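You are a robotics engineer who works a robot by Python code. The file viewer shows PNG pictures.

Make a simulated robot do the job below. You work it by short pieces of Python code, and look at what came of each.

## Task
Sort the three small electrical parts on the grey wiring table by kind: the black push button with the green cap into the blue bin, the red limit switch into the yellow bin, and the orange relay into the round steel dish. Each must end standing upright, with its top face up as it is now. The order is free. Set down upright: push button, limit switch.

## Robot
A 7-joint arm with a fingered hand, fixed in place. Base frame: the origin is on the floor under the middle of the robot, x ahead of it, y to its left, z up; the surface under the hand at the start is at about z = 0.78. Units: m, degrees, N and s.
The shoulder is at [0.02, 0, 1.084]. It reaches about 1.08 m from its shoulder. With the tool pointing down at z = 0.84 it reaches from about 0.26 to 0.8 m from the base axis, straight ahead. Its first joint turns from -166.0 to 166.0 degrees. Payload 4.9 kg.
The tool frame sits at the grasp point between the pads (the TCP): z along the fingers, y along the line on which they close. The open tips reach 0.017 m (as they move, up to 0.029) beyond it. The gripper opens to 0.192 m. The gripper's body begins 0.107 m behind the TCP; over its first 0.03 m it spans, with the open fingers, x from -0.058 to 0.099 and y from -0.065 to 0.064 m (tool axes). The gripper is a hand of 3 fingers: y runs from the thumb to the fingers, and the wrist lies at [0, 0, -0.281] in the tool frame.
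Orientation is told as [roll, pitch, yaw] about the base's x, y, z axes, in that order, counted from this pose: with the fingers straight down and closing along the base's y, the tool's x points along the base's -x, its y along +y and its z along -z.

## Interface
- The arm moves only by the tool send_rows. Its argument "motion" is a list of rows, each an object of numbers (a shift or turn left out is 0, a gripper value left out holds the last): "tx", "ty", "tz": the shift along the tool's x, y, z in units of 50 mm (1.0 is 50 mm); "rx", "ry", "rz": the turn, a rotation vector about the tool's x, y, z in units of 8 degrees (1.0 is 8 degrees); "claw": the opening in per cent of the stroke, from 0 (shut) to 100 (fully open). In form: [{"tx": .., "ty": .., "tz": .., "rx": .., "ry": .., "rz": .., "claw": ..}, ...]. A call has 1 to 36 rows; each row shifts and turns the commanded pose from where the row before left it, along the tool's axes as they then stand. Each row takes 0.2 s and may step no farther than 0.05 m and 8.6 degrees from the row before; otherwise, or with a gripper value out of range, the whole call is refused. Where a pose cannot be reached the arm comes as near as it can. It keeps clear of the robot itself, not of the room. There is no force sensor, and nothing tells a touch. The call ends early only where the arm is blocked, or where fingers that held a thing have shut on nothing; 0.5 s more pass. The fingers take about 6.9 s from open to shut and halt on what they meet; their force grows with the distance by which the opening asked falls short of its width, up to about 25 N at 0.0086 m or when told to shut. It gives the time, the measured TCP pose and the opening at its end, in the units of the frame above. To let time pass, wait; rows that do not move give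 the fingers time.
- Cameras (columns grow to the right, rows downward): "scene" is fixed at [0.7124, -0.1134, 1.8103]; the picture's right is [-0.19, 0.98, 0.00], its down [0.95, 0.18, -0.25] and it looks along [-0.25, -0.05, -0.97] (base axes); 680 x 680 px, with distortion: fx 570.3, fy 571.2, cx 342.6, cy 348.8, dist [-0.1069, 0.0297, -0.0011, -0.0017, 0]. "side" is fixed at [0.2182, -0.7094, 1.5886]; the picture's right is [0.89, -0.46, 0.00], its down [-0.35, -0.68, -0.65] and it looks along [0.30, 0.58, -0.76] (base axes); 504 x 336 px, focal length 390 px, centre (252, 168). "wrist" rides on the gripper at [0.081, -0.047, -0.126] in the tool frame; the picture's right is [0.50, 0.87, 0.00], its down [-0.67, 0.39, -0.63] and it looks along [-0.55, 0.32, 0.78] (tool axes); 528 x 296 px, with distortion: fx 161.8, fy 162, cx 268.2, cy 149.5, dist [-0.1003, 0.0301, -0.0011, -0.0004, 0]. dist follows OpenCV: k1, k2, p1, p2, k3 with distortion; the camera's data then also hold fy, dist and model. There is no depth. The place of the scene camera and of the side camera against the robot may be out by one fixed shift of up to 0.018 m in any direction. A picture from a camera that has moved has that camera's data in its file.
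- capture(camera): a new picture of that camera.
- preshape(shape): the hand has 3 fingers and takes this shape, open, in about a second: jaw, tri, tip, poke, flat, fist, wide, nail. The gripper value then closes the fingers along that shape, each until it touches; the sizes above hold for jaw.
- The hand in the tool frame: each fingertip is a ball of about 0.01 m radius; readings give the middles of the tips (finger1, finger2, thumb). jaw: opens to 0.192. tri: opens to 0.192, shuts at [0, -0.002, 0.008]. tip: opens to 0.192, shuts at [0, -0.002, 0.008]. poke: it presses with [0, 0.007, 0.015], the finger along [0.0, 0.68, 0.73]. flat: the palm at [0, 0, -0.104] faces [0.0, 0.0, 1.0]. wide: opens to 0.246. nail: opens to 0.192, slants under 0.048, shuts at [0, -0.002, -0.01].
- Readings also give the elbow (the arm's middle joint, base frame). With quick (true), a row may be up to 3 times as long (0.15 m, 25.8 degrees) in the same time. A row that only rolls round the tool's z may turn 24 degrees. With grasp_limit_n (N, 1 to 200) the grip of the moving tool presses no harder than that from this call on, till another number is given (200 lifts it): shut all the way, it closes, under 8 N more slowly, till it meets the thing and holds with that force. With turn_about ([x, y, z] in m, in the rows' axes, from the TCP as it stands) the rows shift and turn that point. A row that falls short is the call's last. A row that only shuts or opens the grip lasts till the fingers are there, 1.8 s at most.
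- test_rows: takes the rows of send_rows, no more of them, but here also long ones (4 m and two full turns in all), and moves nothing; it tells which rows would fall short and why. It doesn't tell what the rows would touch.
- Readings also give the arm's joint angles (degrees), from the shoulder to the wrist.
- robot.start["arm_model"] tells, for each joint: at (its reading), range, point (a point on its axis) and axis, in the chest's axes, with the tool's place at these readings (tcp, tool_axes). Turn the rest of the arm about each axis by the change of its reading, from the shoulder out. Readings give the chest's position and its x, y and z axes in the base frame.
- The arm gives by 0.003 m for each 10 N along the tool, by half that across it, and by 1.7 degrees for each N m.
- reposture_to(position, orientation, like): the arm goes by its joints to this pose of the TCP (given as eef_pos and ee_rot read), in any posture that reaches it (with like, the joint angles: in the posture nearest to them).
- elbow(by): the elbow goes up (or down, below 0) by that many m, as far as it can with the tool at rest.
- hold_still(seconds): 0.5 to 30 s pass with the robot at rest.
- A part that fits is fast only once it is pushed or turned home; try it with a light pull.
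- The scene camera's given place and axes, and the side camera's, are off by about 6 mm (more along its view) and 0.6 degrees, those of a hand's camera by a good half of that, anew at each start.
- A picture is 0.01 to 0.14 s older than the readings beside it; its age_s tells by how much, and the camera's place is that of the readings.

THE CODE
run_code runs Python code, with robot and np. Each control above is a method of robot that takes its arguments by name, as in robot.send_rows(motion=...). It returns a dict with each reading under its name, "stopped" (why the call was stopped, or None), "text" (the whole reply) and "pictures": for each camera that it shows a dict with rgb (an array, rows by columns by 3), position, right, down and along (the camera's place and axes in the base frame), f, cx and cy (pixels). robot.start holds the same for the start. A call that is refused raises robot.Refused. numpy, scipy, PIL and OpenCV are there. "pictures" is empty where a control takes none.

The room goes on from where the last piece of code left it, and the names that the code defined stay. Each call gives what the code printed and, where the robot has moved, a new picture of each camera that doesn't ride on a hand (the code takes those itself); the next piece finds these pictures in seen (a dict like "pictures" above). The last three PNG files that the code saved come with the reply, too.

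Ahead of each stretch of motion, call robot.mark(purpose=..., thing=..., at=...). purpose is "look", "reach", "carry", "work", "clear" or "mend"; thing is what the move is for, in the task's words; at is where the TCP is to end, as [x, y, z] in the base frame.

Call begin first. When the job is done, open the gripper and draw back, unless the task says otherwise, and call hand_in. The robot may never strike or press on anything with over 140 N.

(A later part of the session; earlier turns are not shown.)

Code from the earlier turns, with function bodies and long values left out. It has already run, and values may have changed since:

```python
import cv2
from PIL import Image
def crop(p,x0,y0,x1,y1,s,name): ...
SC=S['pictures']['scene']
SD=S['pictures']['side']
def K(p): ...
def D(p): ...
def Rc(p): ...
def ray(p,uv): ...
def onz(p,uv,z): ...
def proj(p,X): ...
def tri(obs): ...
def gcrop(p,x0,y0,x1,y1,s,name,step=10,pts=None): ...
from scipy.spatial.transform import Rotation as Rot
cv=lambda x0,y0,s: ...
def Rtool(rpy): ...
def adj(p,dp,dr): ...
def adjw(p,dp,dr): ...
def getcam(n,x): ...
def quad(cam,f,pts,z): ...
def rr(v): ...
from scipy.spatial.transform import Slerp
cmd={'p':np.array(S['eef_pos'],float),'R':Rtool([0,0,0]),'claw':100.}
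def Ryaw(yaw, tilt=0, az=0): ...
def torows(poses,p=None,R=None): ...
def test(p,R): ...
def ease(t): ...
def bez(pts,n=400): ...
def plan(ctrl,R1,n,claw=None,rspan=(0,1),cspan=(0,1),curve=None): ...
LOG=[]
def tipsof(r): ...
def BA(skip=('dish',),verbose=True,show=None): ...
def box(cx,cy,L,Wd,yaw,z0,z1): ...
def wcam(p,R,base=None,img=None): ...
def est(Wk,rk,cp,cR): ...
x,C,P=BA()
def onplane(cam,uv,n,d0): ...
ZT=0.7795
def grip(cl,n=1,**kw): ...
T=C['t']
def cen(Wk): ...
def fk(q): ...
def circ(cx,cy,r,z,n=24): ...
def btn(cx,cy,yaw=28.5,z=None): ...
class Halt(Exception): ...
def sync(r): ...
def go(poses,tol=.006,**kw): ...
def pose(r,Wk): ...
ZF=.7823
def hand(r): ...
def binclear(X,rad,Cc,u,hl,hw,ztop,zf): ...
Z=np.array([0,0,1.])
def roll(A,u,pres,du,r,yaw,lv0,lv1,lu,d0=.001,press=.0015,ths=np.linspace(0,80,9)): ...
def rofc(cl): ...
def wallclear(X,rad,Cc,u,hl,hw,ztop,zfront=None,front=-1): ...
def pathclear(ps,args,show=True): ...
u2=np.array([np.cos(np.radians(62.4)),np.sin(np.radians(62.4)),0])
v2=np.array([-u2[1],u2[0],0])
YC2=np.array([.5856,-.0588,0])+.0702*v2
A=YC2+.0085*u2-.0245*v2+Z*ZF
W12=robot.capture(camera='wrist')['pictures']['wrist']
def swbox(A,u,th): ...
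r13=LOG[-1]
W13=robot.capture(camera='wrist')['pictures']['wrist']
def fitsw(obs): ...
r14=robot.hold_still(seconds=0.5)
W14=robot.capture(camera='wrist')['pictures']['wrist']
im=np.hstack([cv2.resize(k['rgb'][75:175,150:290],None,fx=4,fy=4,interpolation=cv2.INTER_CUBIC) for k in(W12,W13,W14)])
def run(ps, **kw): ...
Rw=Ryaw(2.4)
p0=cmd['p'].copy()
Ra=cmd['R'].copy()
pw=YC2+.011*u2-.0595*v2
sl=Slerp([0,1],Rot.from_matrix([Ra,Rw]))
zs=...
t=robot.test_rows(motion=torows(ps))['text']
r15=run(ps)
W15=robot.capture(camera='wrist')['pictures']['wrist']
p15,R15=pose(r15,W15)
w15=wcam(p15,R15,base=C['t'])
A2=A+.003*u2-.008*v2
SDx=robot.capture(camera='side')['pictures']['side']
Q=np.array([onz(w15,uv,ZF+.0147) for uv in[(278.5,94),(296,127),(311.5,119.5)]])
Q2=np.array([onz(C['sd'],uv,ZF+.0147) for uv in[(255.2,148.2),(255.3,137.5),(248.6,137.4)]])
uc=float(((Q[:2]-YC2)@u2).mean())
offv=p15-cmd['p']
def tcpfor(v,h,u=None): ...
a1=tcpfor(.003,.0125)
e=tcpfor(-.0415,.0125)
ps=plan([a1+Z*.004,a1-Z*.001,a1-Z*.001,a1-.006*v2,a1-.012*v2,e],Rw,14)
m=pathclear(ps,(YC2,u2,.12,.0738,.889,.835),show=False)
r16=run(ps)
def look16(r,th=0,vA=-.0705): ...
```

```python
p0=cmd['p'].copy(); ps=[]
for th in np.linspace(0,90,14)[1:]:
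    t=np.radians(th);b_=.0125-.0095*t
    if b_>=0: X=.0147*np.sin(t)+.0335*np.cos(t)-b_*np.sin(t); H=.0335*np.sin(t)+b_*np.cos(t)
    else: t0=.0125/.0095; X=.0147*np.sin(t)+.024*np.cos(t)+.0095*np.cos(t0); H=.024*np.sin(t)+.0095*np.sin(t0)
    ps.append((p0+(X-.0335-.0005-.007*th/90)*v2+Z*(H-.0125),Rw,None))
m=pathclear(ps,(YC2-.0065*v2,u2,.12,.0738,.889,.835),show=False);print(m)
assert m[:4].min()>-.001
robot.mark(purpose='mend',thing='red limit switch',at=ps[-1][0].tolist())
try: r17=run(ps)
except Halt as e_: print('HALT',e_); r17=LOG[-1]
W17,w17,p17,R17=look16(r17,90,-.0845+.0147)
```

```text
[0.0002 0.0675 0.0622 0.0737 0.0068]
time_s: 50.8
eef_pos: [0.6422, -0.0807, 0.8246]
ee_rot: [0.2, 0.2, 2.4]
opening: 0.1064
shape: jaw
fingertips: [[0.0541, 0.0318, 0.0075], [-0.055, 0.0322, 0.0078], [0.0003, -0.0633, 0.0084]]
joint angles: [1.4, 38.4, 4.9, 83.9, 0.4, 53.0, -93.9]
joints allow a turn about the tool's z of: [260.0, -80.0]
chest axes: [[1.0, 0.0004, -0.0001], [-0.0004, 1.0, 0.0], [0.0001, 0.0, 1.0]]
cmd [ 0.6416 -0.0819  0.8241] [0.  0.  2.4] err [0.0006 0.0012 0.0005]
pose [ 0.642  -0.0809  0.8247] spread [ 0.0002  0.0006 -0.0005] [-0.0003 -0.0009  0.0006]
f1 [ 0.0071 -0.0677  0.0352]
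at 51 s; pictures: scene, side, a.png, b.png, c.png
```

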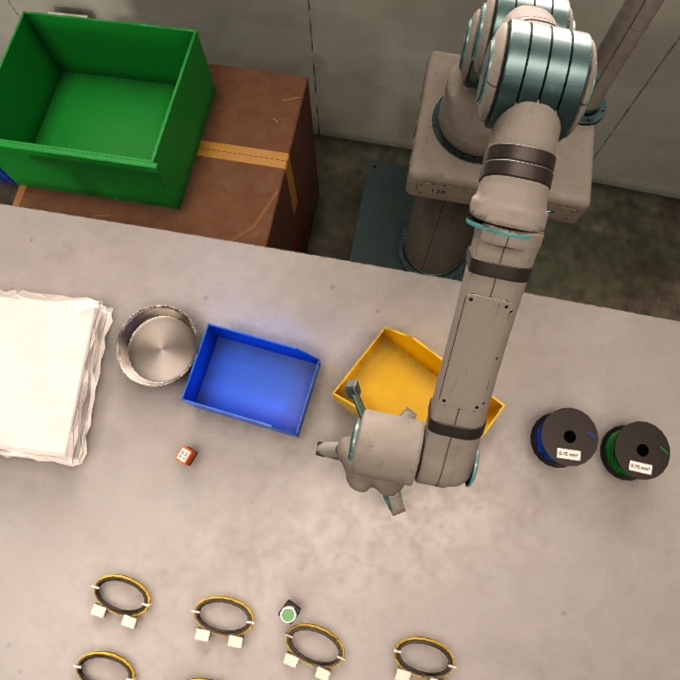

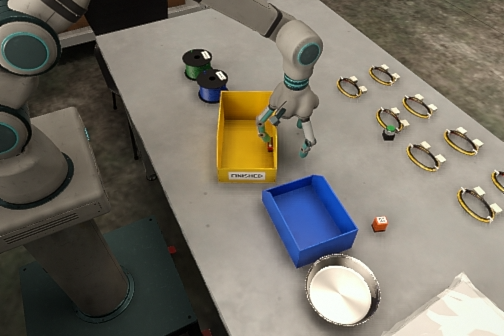

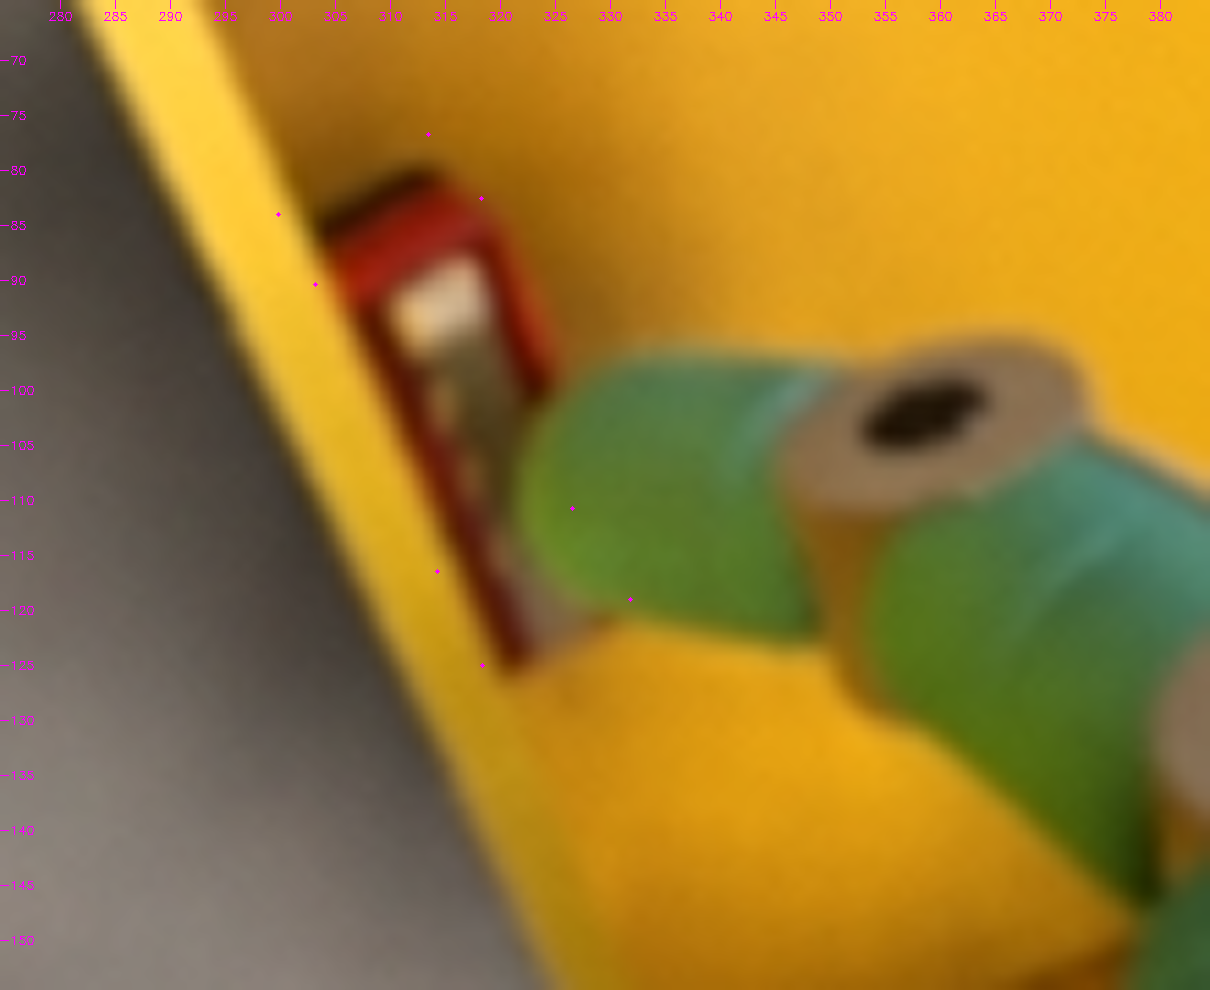

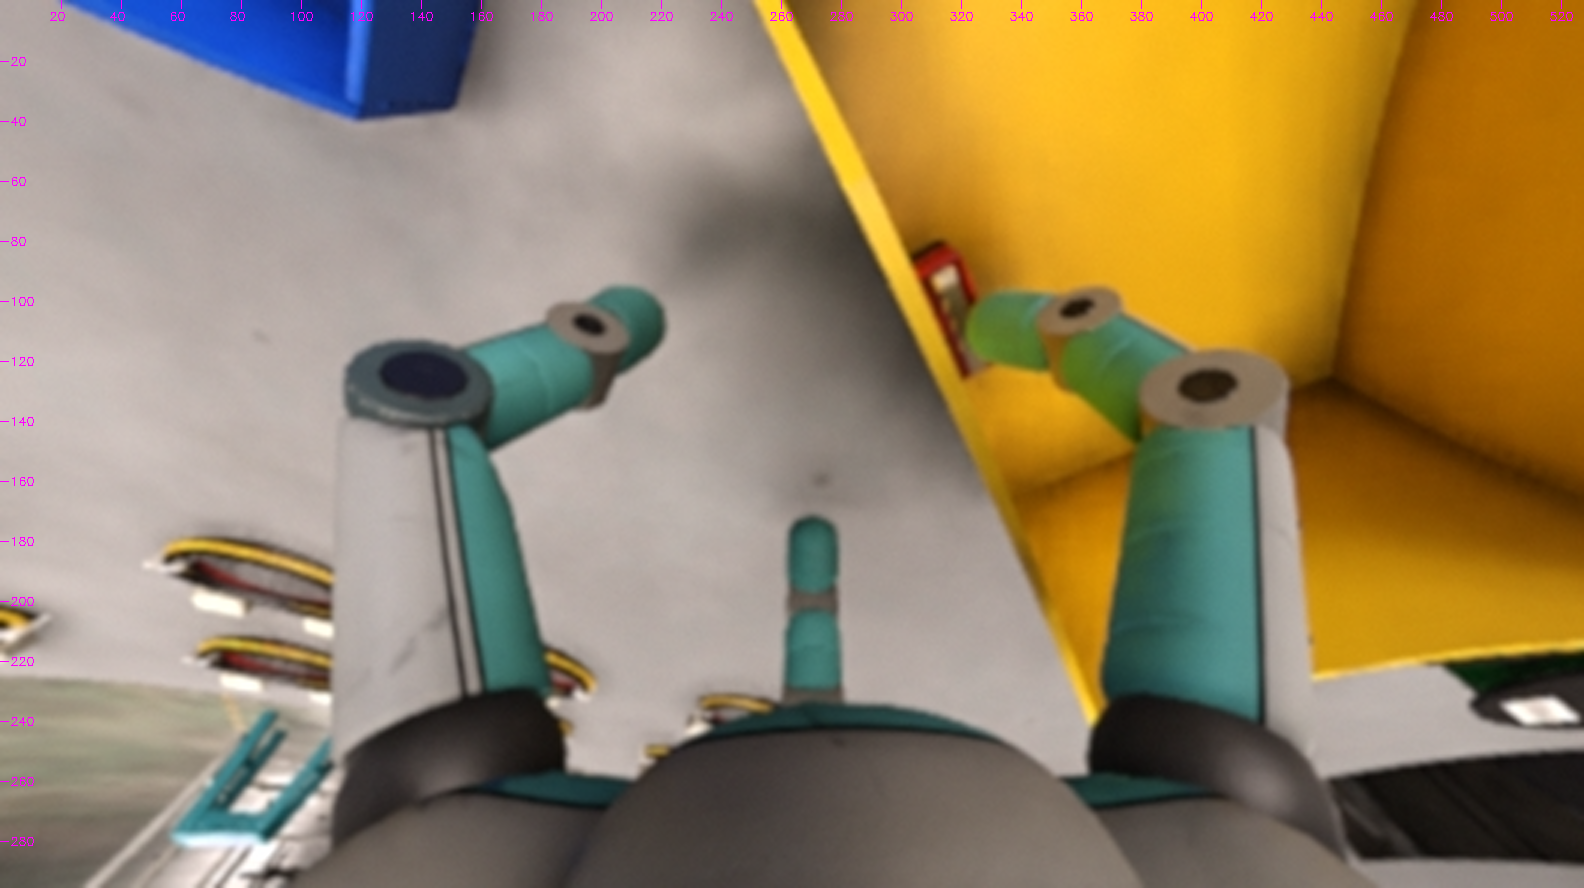

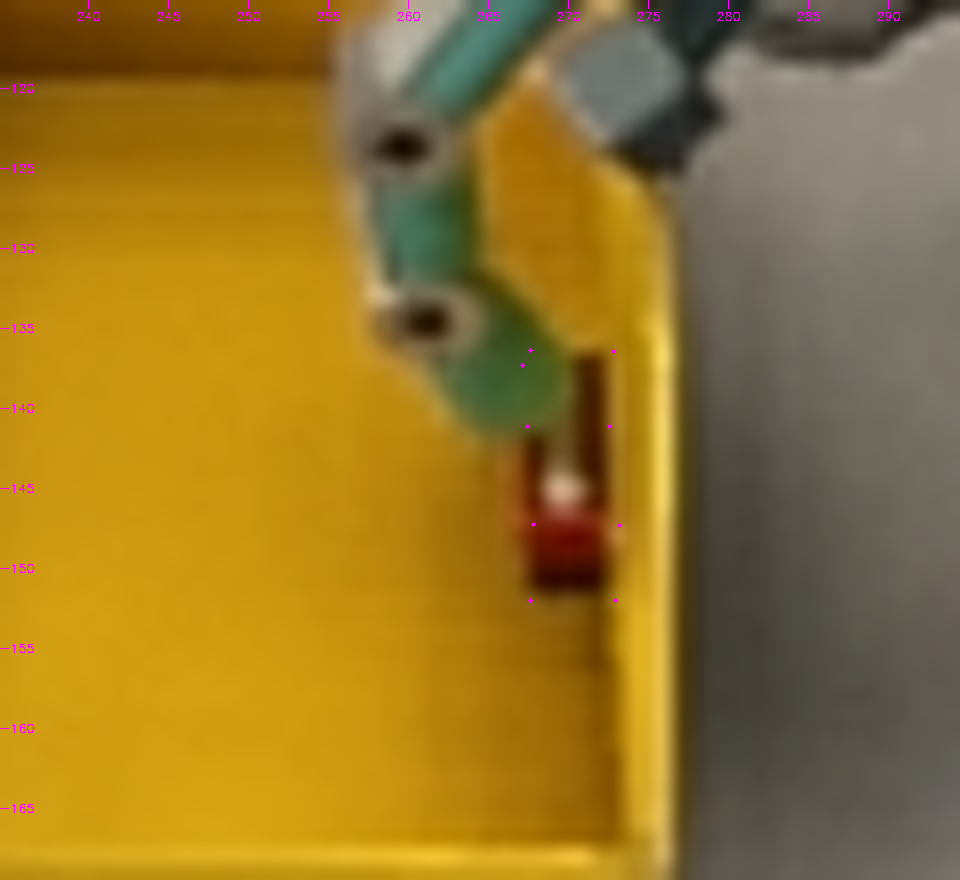

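```python
SC17=seen['scene'];SD17=seen['side']
def gcen(p,x0,y0,x1,y1):
    im=p['rgb'][y0:y1,x0:x1].astype(float);m=(im[...,1]-np.maximum(im[...,0],im[...,2]))>20;yy,xx=np.mgrid[y0:y1,x0:x1];return xx[m].mean(),yy[m].mean()
g1=gcen(SC17,275,600,302,628);g2=gcen(SD17,380,120,402,140);print(g1,g2,tri([(C['sc'],g1),(C['sd'],g2)]))
print('old',tri([(C['sc'],gcen(SC,298,556,324,582)),(C['sd'],gcen(SD,352,122,374,140))]))
quad(C['sc'],lambda u,v:(u,v),[(288.5,598.3),(300.8,607.7)],ZT)
quad(C['sc'],lambda u,v:(u,v),[(277,613.8),(290.3,624.3),(299.8,611.2)],ZT+.021)
print('coil',[np.round(onz(C['sc'],uv,ZT+.008)[:2],3) for uv in[(284.5,634),(288,628.5),(293,625),(305,622.3),(320,625),(253.5,618)]])
BT=onz(C['sc'],g1,.8165)[:2]+[0,.0007];print(BT)
gcrop(SD17,370,105,412,148,22,'a.png',5,pts=proj(C['sd'],btn(*BT,64)))
for ph in(24,25,26,27,28):
    Rb=Ryaw(-56,ph,-26); e_=np.array([np.cos(np.radians(-26)),np.sin(np.radians(-26)),0])
    gb=np.r_[BT,ZT+.0125+.013*np.sin(np.radians(ph))]-.002*e_-.008*Rb[:,2]
    print(ph,gb,test(gb,Rb).split('\n')[0],'|',test(gb+Z*.04,Rb).split('\n')[0])
```

```text
(np.float64(287.5964912280702), np.float64(614.5)) (np.float64(390.6041666666667), np.float64(127.89583333333333)) (array([ 0.9149, -0.1749,  0.8155]), [array([ 0.02, -0.02]), array([0.02, 0.  ])])
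old (array([ 0.8387, -0.1513,  0.8152]), [array([-0.15,  0.12]), array([-0.11, -0.01])])
 centre [ 0.9023 -0.1691  0.7795]
   [ 0.8968 -0.1808  0.7795] 0.0259 64.9
   [ 0.9078 -0.1574  0.7795] 0.0259 -115.1
 centre [ 0.9209 -0.1729  0.8005]
   [ 0.9206 -0.1932  0.8005] 0.0277 64.2
   [ 0.9327 -0.1683  0.8005] 0.026 154.4
   [ 0.9093 -0.1571  0.8005] 0.0379 -72.6
coil [array([ 0.953, -0.175]), array([ 0.943, -0.171]), array([ 0.936, -0.164]), array([ 0.928, -0.146]), array([ 0.927, -0.12 ]), array([ 0.938, -0.231])]
[ 0.9147 -0.1742]
24 [ 0.91   -0.1719  0.8046] would fall short: row 1 (row 1: the arm is stretched; short by 0.006 m and 1.0 degrees; no clear posture reaches the last pose from here; it does with the tool turned by [-3.0, -15.0, 2.0] degrees about the base axes) | would fall short: row 1 (row 1: the arm is stretched; short by 0.006 m and 1.0 degrees; no clear posture reaches the last pose from here; it does with the tool turned by [-3.0, -15.0, 2.0] degrees about the base axes)
25 [ 0.9099 -0.1718  0.8047] every row is in reach | every row is in reach
26 [ 0.9098 -0.1718  0.8049] every row is in reach | every row is in reach
27 [ 0.9097 -0.1717  0.805 ] every row is in reach | every row is in reach
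28 [ 0.9096 -0.1717  0.8052] every row is in reach | every row is in reach
at 51 s; pictures: scene, side, a.png
```

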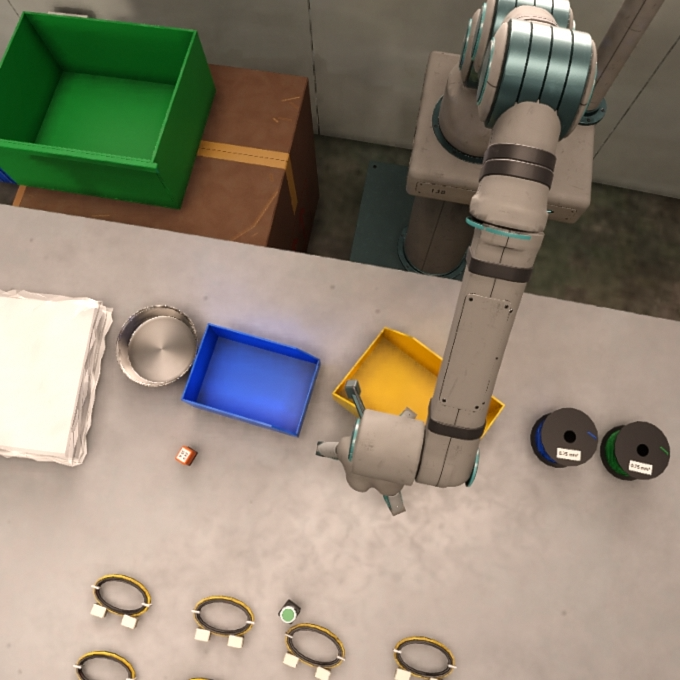

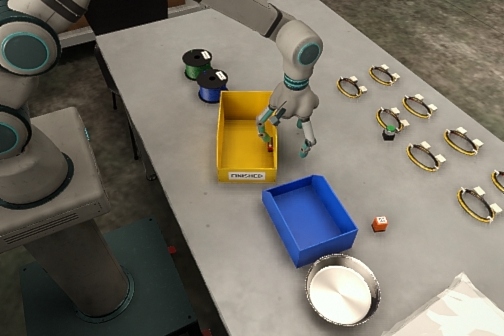

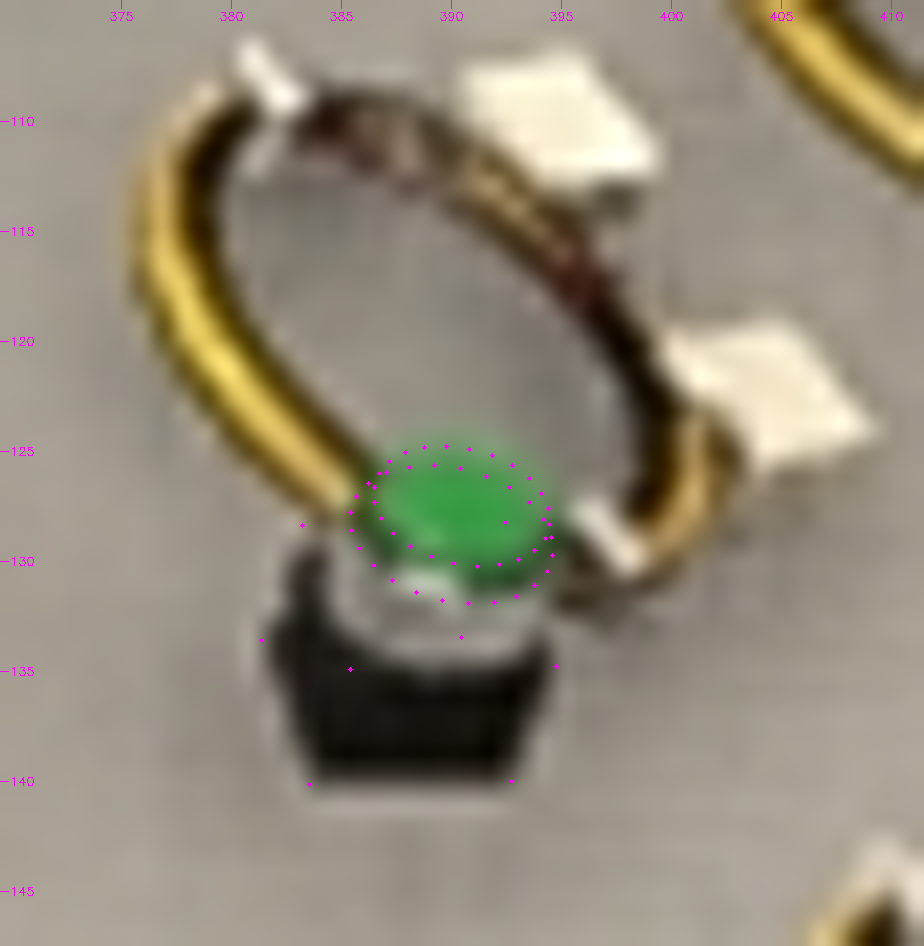

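```python
BT=np.array([.9147,-.1745]); AZ=-25.5; PH=26.5
Rb=Ryaw(AZ-30,PH,AZ); e_=np.array([np.cos(np.radians(AZ)),np.sin(np.radians(AZ)),0]); n_=np.array([-e_[1],e_[0],0])
gb=np.r_[BT,ZT+.0135+.013*np.sin(np.radians(PH))]-.002*e_-.008*Rb[:,2]; ab=gb+Z*.036
p0=cmd['p'].copy()
ps=plan([p0+Z*.07+.004*v2,p0+Z*.13+.004*v2,p0+Z*.16,p0+[.10,-.035,.16],ab+[-.01,0,.07],ab],Rb,22,claw=26,rspan=(.3,.8),cspan=(.3,.78))
m=pathclear(ps,(YC2-.013*v2,u2,.12,.0738,.889,.835));print(m)
t=robot.test_rows(motion=torows(ps+[(gb,Rb,None)]))['text'];print(t)
assert t.startswith('every row')
```

```text
[ 0.6415 -0.0818  0.8263] [ 7. 85. 76. 90. 27.]
[ 0.6412 -0.0816  0.8328] [ 7. 84. 78. 90. 31.]
[ 0.6407 -0.0814  0.8436] [ 7. 84. 82. 90. 38.]
[ 0.6402 -0.0811  0.8585] [ 8. 84. 81. 90. 50.]
[ 0.6401 -0.081   0.877 ] [ 8. 86. 81. 92. 66.]
[ 0.6412 -0.0813  0.8989] [ 7. 92. 82. 98. 85.]
[ 0.6463 -0.0831  0.923 ] [  8. 105.  85. 109. 108.]
[ 0.661  -0.0883  0.9448] [ 22. 126.  96. 128. 131.]
[ 0.686  -0.0971  0.9561] [ 41. 152. 105. 151. 149.]
[ 0.7144 -0.1071  0.9578] [ 61. 179. 108. 172. 156.]
[ 0.7433 -0.1171  0.954 ] [ 84. 203. 117. 189. 150.]
[ 0.7716 -0.1269  0.9466] [112. 229. 130. 207. 142.]
[ 0.7987 -0.1362  0.9369] [129. 254. 138. 224. 131.]
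[ 0.8239 -0.1448  0.9254] [146. 256. 154. 222. 119.]
[ 0.8466 -0.1525  0.9127] [142. 260. 171. 222. 107.]
[ 0.8663 -0.1591  0.8993] [142. 267. 166. 224.  94.]
[ 0.8826 -0.1644  0.8856] [145. 277. 166. 228.  81.]
[ 0.8949 -0.1682  0.8723] [150. 286. 167. 233.  68.]
[ 0.9031 -0.1706  0.8603] [155. 295. 171. 235.  56.]
[ 0.9076 -0.1718  0.8505] [159. 300. 174. 236.  46.]
[ 0.9093 -0.1721  0.8441] [160. 303. 175. 236.  40.]
[ 0.9097 -0.1721  0.842 ] [161. 304. 175. 235.  38.]
[0.0068 0.0837 0.076  0.0896 0.0273]
every row is in reach
fingertips at the last pose, as now bent (base frame): [[0.912, -0.113, 0.785], [0.965, -0.198, 0.827], [0.864, -0.211, 0.784]]
at 51 s; pictures: scene, side
```

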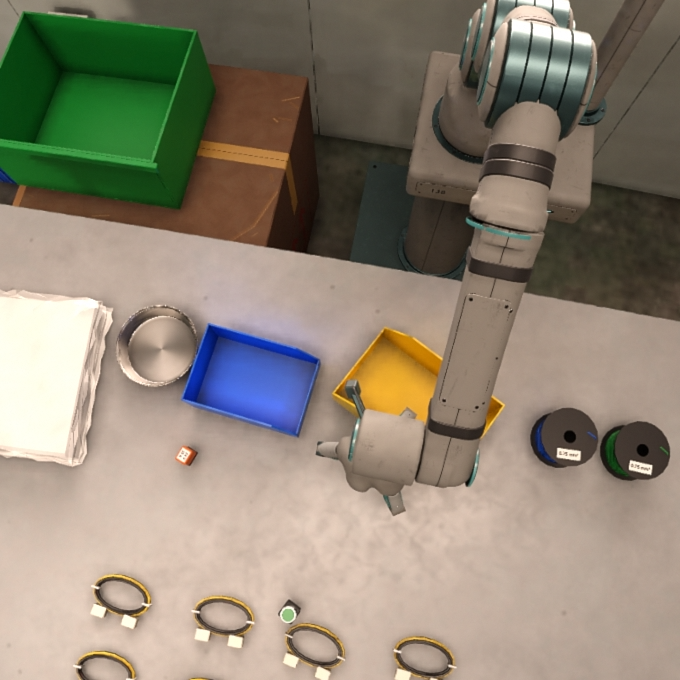

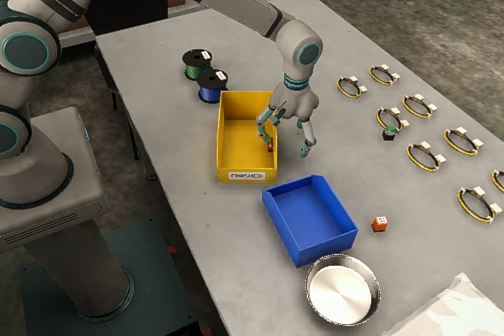

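```python
ex={2:.001,3:.002,4:.004,5:.006,6:.008,7:.007,8:.003}
ps=[(q+ex.get(i,0)*v2,Q_,c_) for i,(q,Q_,c_) in enumerate(ps)]
robot.mark(purpose='reach',thing='black push button with the green cap',at=gb.tolist())
r18=run(ps)
def lookb(r,model,win=(205,55,335,185),side=(350,85,420,150)):
    Wk=robot.capture(camera='wrist')['pictures']['wrist']
    p,R=pose(r,Wk); wk=wcam(p,R,base=C['t'])
    tp=p+np.array(r['fingertips'])@R.T; print('tips',tp)
    gcrop(Wk,*win,8,'a.png',5,pts=np.r_[proj(wk,model),proj(T,r['fingertips'])])
    gcrop(Wk,0,0,528,296,3,'b.png',20)
    SDx=robot.capture(camera='side')['pictures']['side']
    gcrop(SDx,*side,12,'c.png',5,pts=proj(C['sd'],tp))
    return Wk,wk,p,R
W18,w18,p18,R18=lookb(r18,btn(*BT,64.5))
```

```text
Traceback (most recent call last):
  File "code47", line 5, in <module>
    r18=run(ps)
  File "code42", line 4, in run
    try: return go(ps,**kw)
                ~~^^^^^^^^^
  File "code25", line 6, in go
    r=robot.send_rows(motion=torows(poses),**kw); LOG.append(r)
Refused: row 12 steps farther than a row can; nothing moved
at 51 s; pictures: scene, side
```

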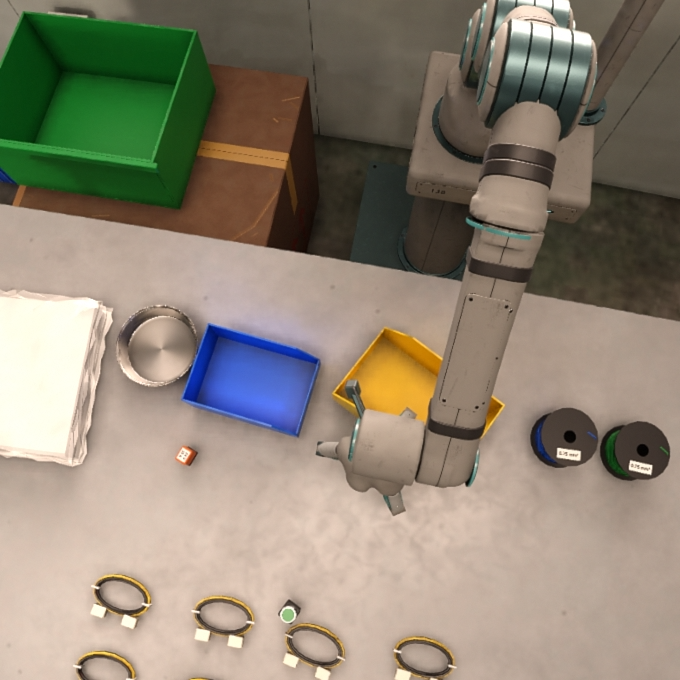

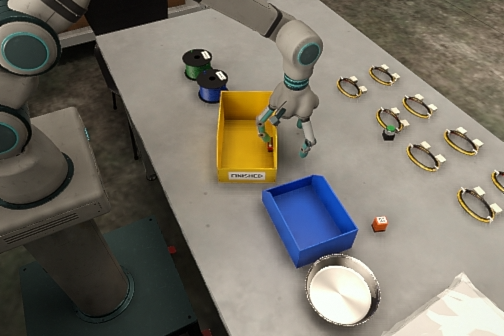

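```python
ps=plan([p0+Z*.07+.004*v2,p0+Z*.13+.004*v2,p0+Z*.16,p0+[.10,-.035,.16],ab+[-.01,0,.07],ab],Rb,22,claw=26,rspan=(.29,.86),cspan=(.3,.78))
ps=[(q+ex.get(i,0)*v2,Q_,c_) for i,(q,Q_,c_) in enumerate(ps)]
m=pathclear(ps,(YC2-.013*v2,u2,.12,.0738,.889,.835),show=False);print(m)
t=robot.test_rows(motion=torows(ps+[(gb,Rb,None)]))['text'];print(t)
assert t.startswith('every row') and m.min()>.005
def lookb(r,model,win=(205,55,335,185),side=(350,85,420,150)):
    Wk=robot.capture(camera='wrist')['pictures']['wrist']
    p,R=pose(r,Wk); wk=wcam(p,R,base=C['t'])
    tp=p+np.array(r['fingertips'])@R.T; print('tips',tp)
    gcrop(Wk,*win,8,'a.png',5,pts=np.r_[proj(wk,model),proj(T,r['fingertips'])])
    gcrop(Wk,0,0,528,296,3,'b.png',20)
    SDx=robot.capture(camera='side')['pictures']['side']
    gcrop(SDx,*side,12,'c.png',5,pts=proj(C['sd'],tp))
    return Wk,wk,p,R
robot.mark(purpose='reach',thing='black push button with the green cap',at=gb.tolist())
r18=run(ps)
W18,w18,p18,R18=lookb(r18,btn(*BT,64.5))
```

```text
[0.0068 0.0825 0.076  0.0893 0.0273]
every row is in reach
fingertips at the last pose, as now bent (base frame): [[0.912, -0.113, 0.785], [0.965, -0.198, 0.827], [0.864, -0.211, 0.784]]
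time_s: 55.7
eef_pos: [0.9103, -0.1721, 0.8416]
ee_rot: [13.9, -22.7, -58.3]
opening: 0.0496
shape: jaw
fingertips: [[0.0297, 0.0173, 0.0069], [-0.0301, 0.0169, 0.0086], [-0.0005, -0.0345, 0.0077]]
joint angles: [3.8, 78.2, -5.8, 30.9, -12.1, 52.6, -33.0]
joints allow a turn about the tool's z of: [200.0, -140.0]
chest axes: [[1.0, 0.0005, -0.0001], [-0.0005, 1.0, 0.0], [0.0001, 0.0, 1.0]]
cmd [ 0.9097 -0.1721  0.842 ] [ 13.998  -22.7318 -58.3273] err [ 0.0006  0.     -0.0004]
pose [ 0.9104 -0.1722  0.8413] spread [ 0.0002  0.0005 -0.0004] [-0.0001 -0.0007  0.0001]
tips [[ 0.9122 -0.1401  0.8275]
 [ 0.9415 -0.1876  0.849 ]
 [ 0.8869 -0.1944  0.8269]]
at 56 s; pictures: scene, side, a.png, b.png, c.png
```

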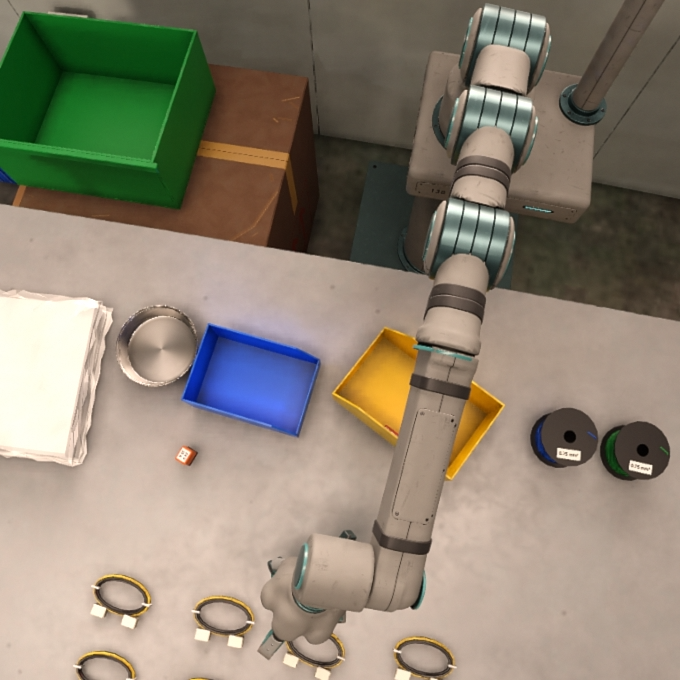

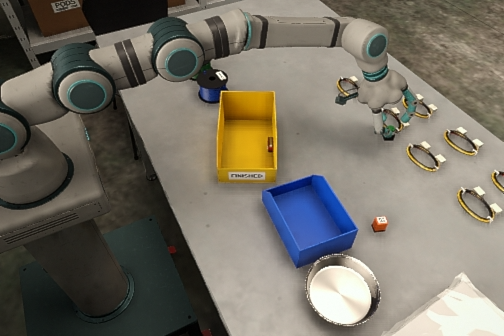

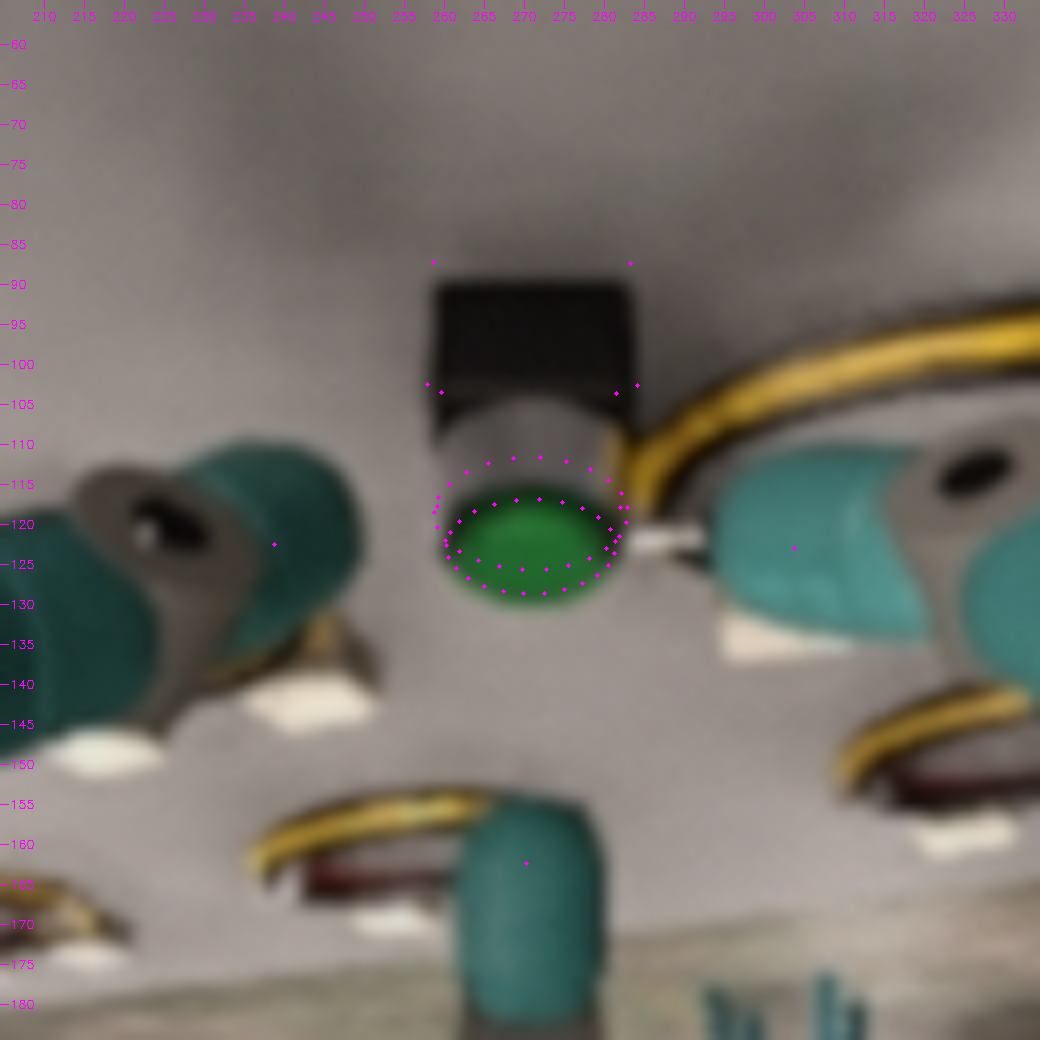

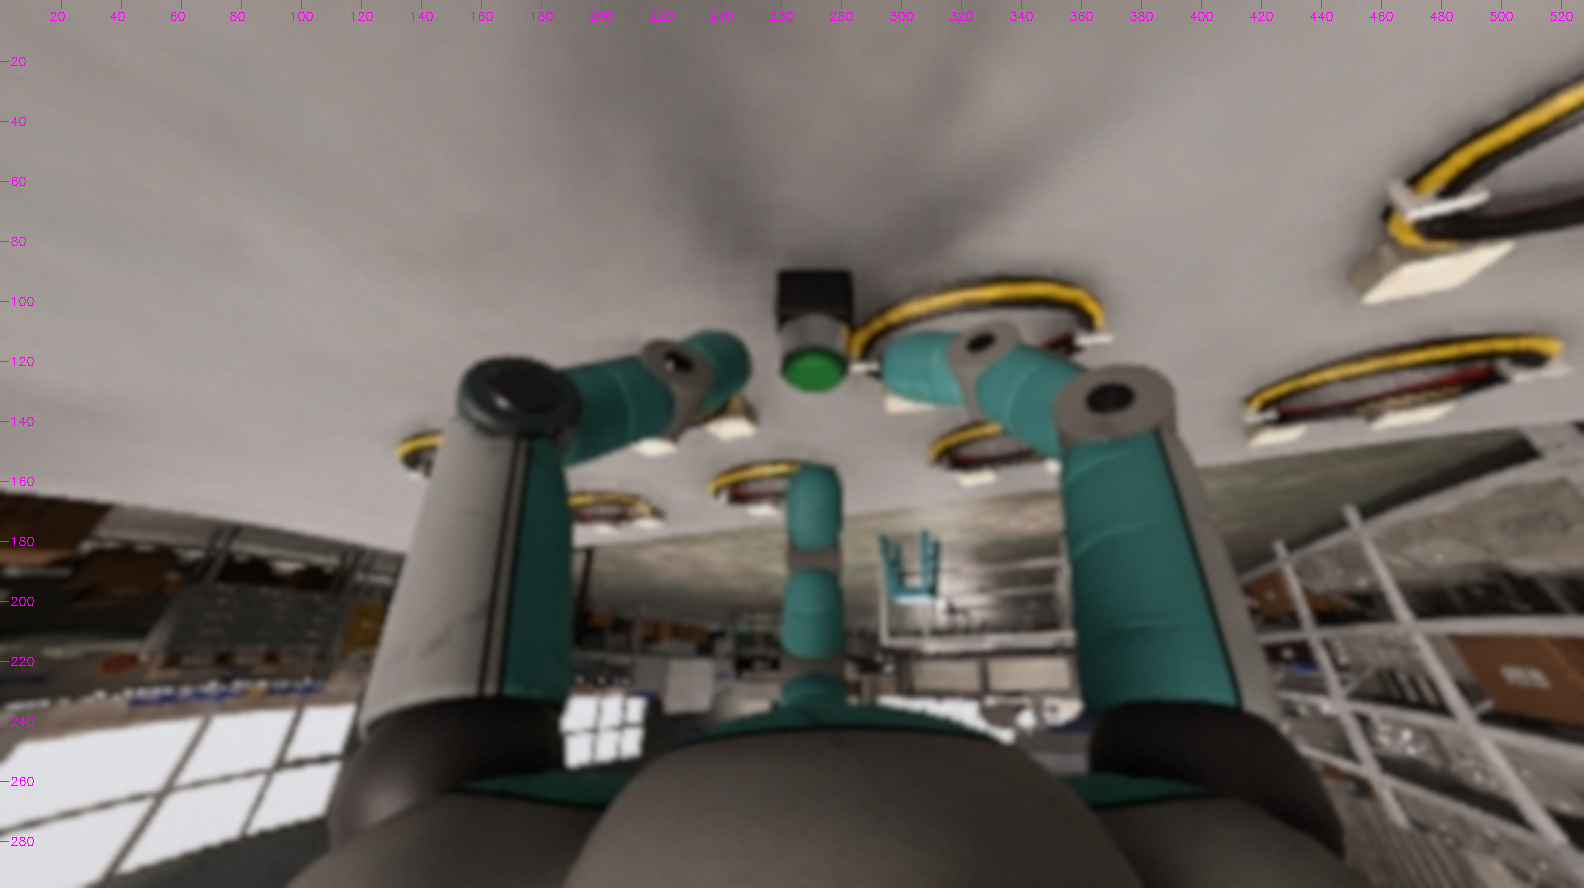

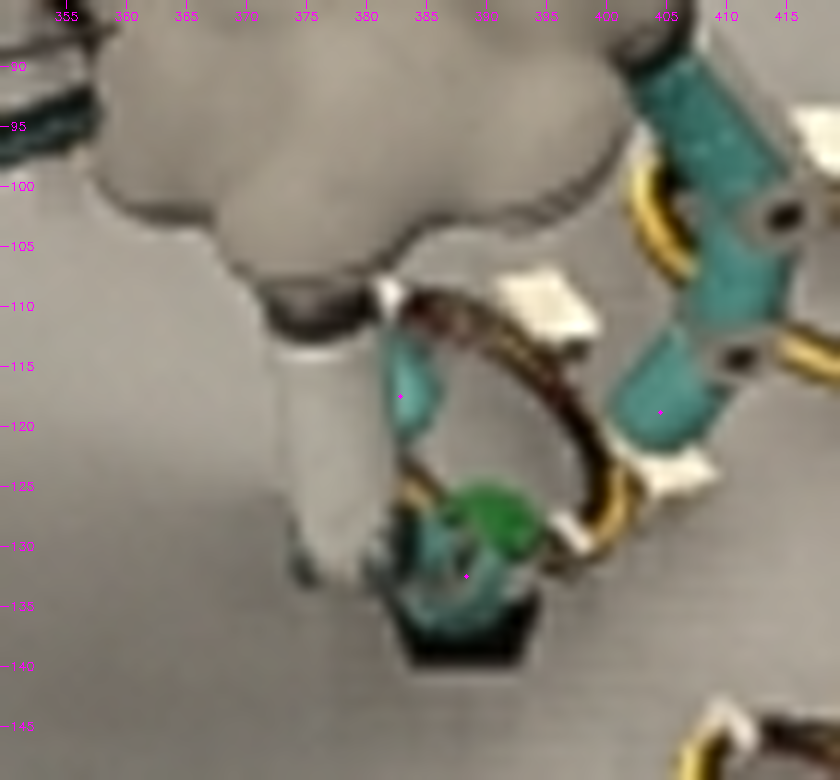

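```python
g=cmd['p']-Z*.035+.0008*e_
robot.mark(purpose='reach',thing='black push button with the green cap',at=g.tolist())
r19=run(plan([g],Rb,6,claw=23,cspan=(0,.5)))
W19,w19,p19,R19=lookb(r19,btn(*BT,64.5),win=(215,85,325,195))
```

```text
time_s: 57.1
eef_pos: [0.9108, -0.1736, 0.807]
ee_rot: [13.9, -22.7, -58.3]
opening: 0.043
shape: jaw
fingertips: [[0.0267, 0.0166, 0.0082], [-0.0279, 0.0168, 0.0078], [0.0006, -0.0317, 0.0075]]
joint angles: [3.8, 80.9, -5.2, 29.7, -12.4, 50.5, -32.4]
joints allow a turn about the tool's z of: [200.0, -140.0]
chest axes: [[1.0, 0.0005, -0.0001], [-0.0005, 1.0, 0.0], [0.0001, 0.0, 1.0]]
cmd [ 0.9104 -0.1724  0.807 ] [ 13.998  -22.7318 -58.3273] err [ 0.0004 -0.0012  0.    ]
pose [ 0.9109 -0.1726  0.807 ] spread [ 0.0002  0.001  -0.0003] [-0.0001 -0.      0.0003]
tips [[ 0.9142 -0.1435  0.793 ]
 [ 0.9406 -0.1861  0.8145]
 [ 0.889  -0.1923  0.793 ]]
at 57 s; pictures: scene, side, a.png, b.png, c.png
```

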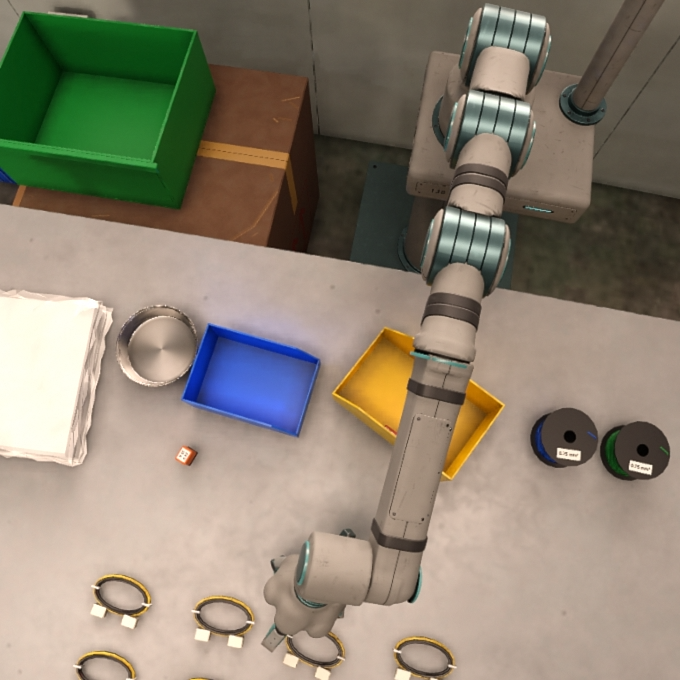

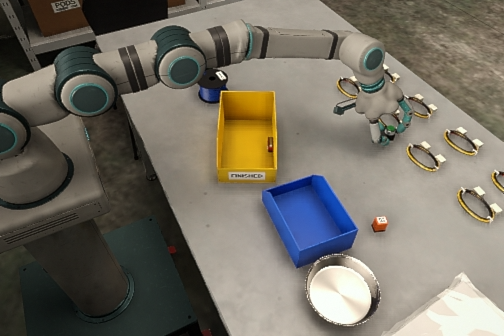

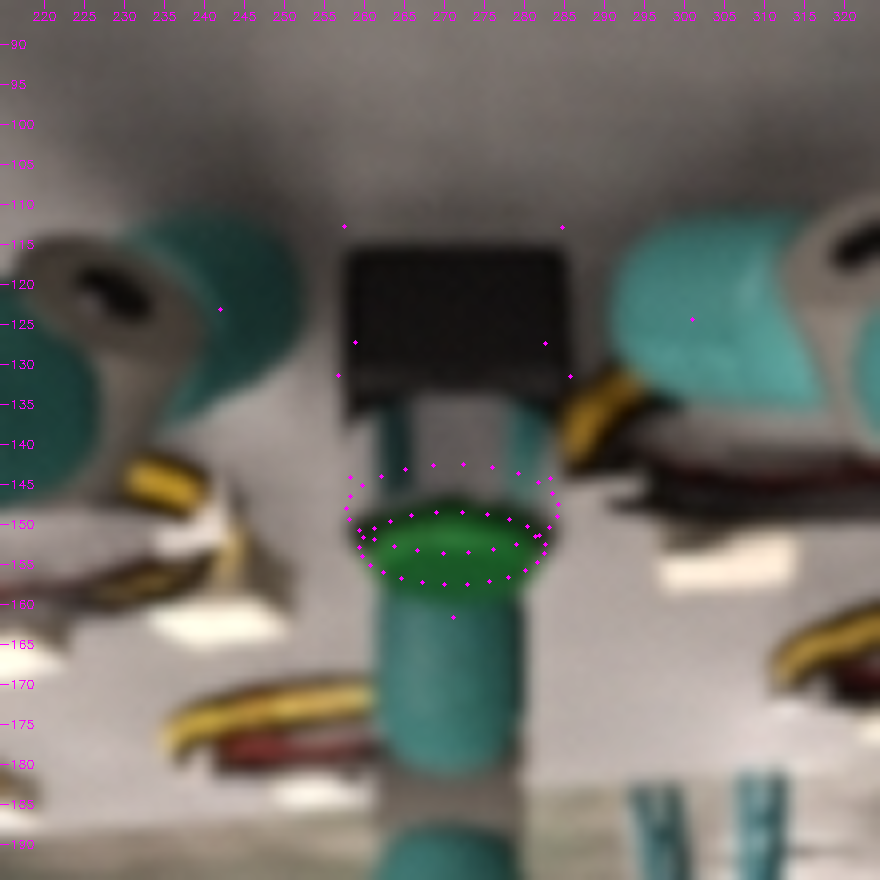

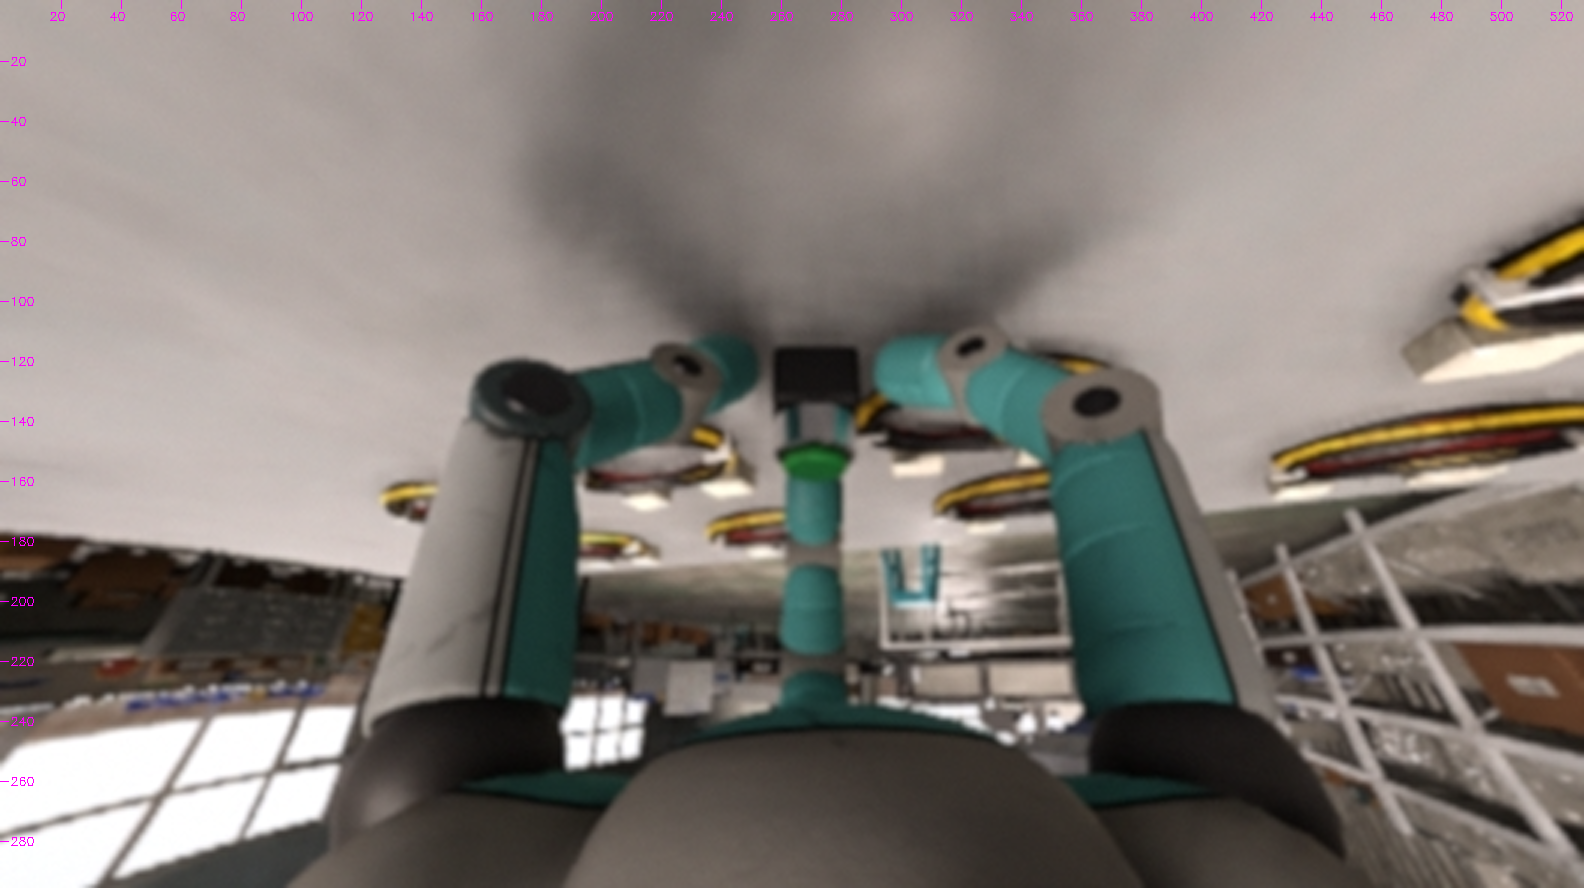

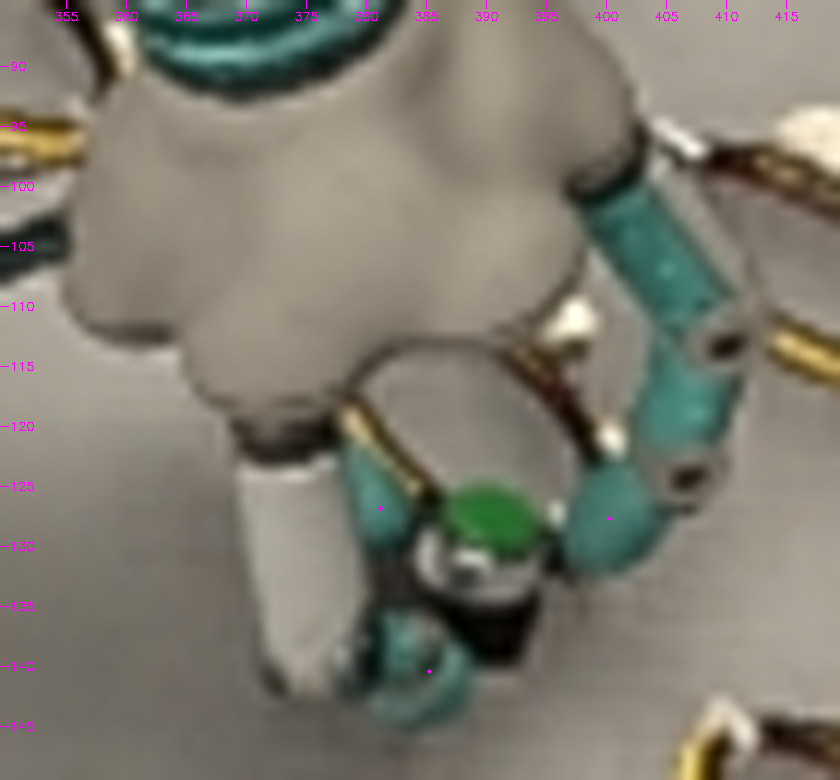

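```python
r20=go([(cmd['p'],cmd['R'],0)],grasp_limit_n=7)
W20,w20,p20,R20=lookb(r20,btn(*BT,64.5,ZT+.0023),win=(215,85,325,195))
```

```text
time_s: 58.2
eef_pos: [0.91, -0.1729, 0.8054]
ee_rot: [13.8, -22.7, -58.2]
opening: 0.0305
shape: jaw
fingertips: [[0.0209, 0.0128, 0.0083], [-0.02, 0.0111, 0.005], [-0.0002, -0.0252, 0.0074]]
joint angles: [3.8, 80.9, -5.1, 29.7, -12.4, 50.4, -32.5]
joints allow a turn about the tool's z of: [200.0, -140.0]
chest axes: [[1.0, 0.0005, -0.0001], [-0.0005, 1.0, 0.0], [0.0001, 0.0, 1.0]]
cmd [ 0.9104 -0.1724  0.807 ] [ 13.998  -22.7318 -58.3273] err [-0.0004 -0.0005 -0.0016]
pose [ 0.9105 -0.1723  0.8054] spread [ 0.0002  0.0008 -0.0008] [ 0.0003 -0.0002  0.0008]
tips [[ 0.9136 -0.15    0.7927]
 [ 0.9308 -0.1824  0.8111]
 [ 0.894  -0.1888  0.7933]]
at 58 s; pictures: scene, side, a.png, b.png, c.png
```

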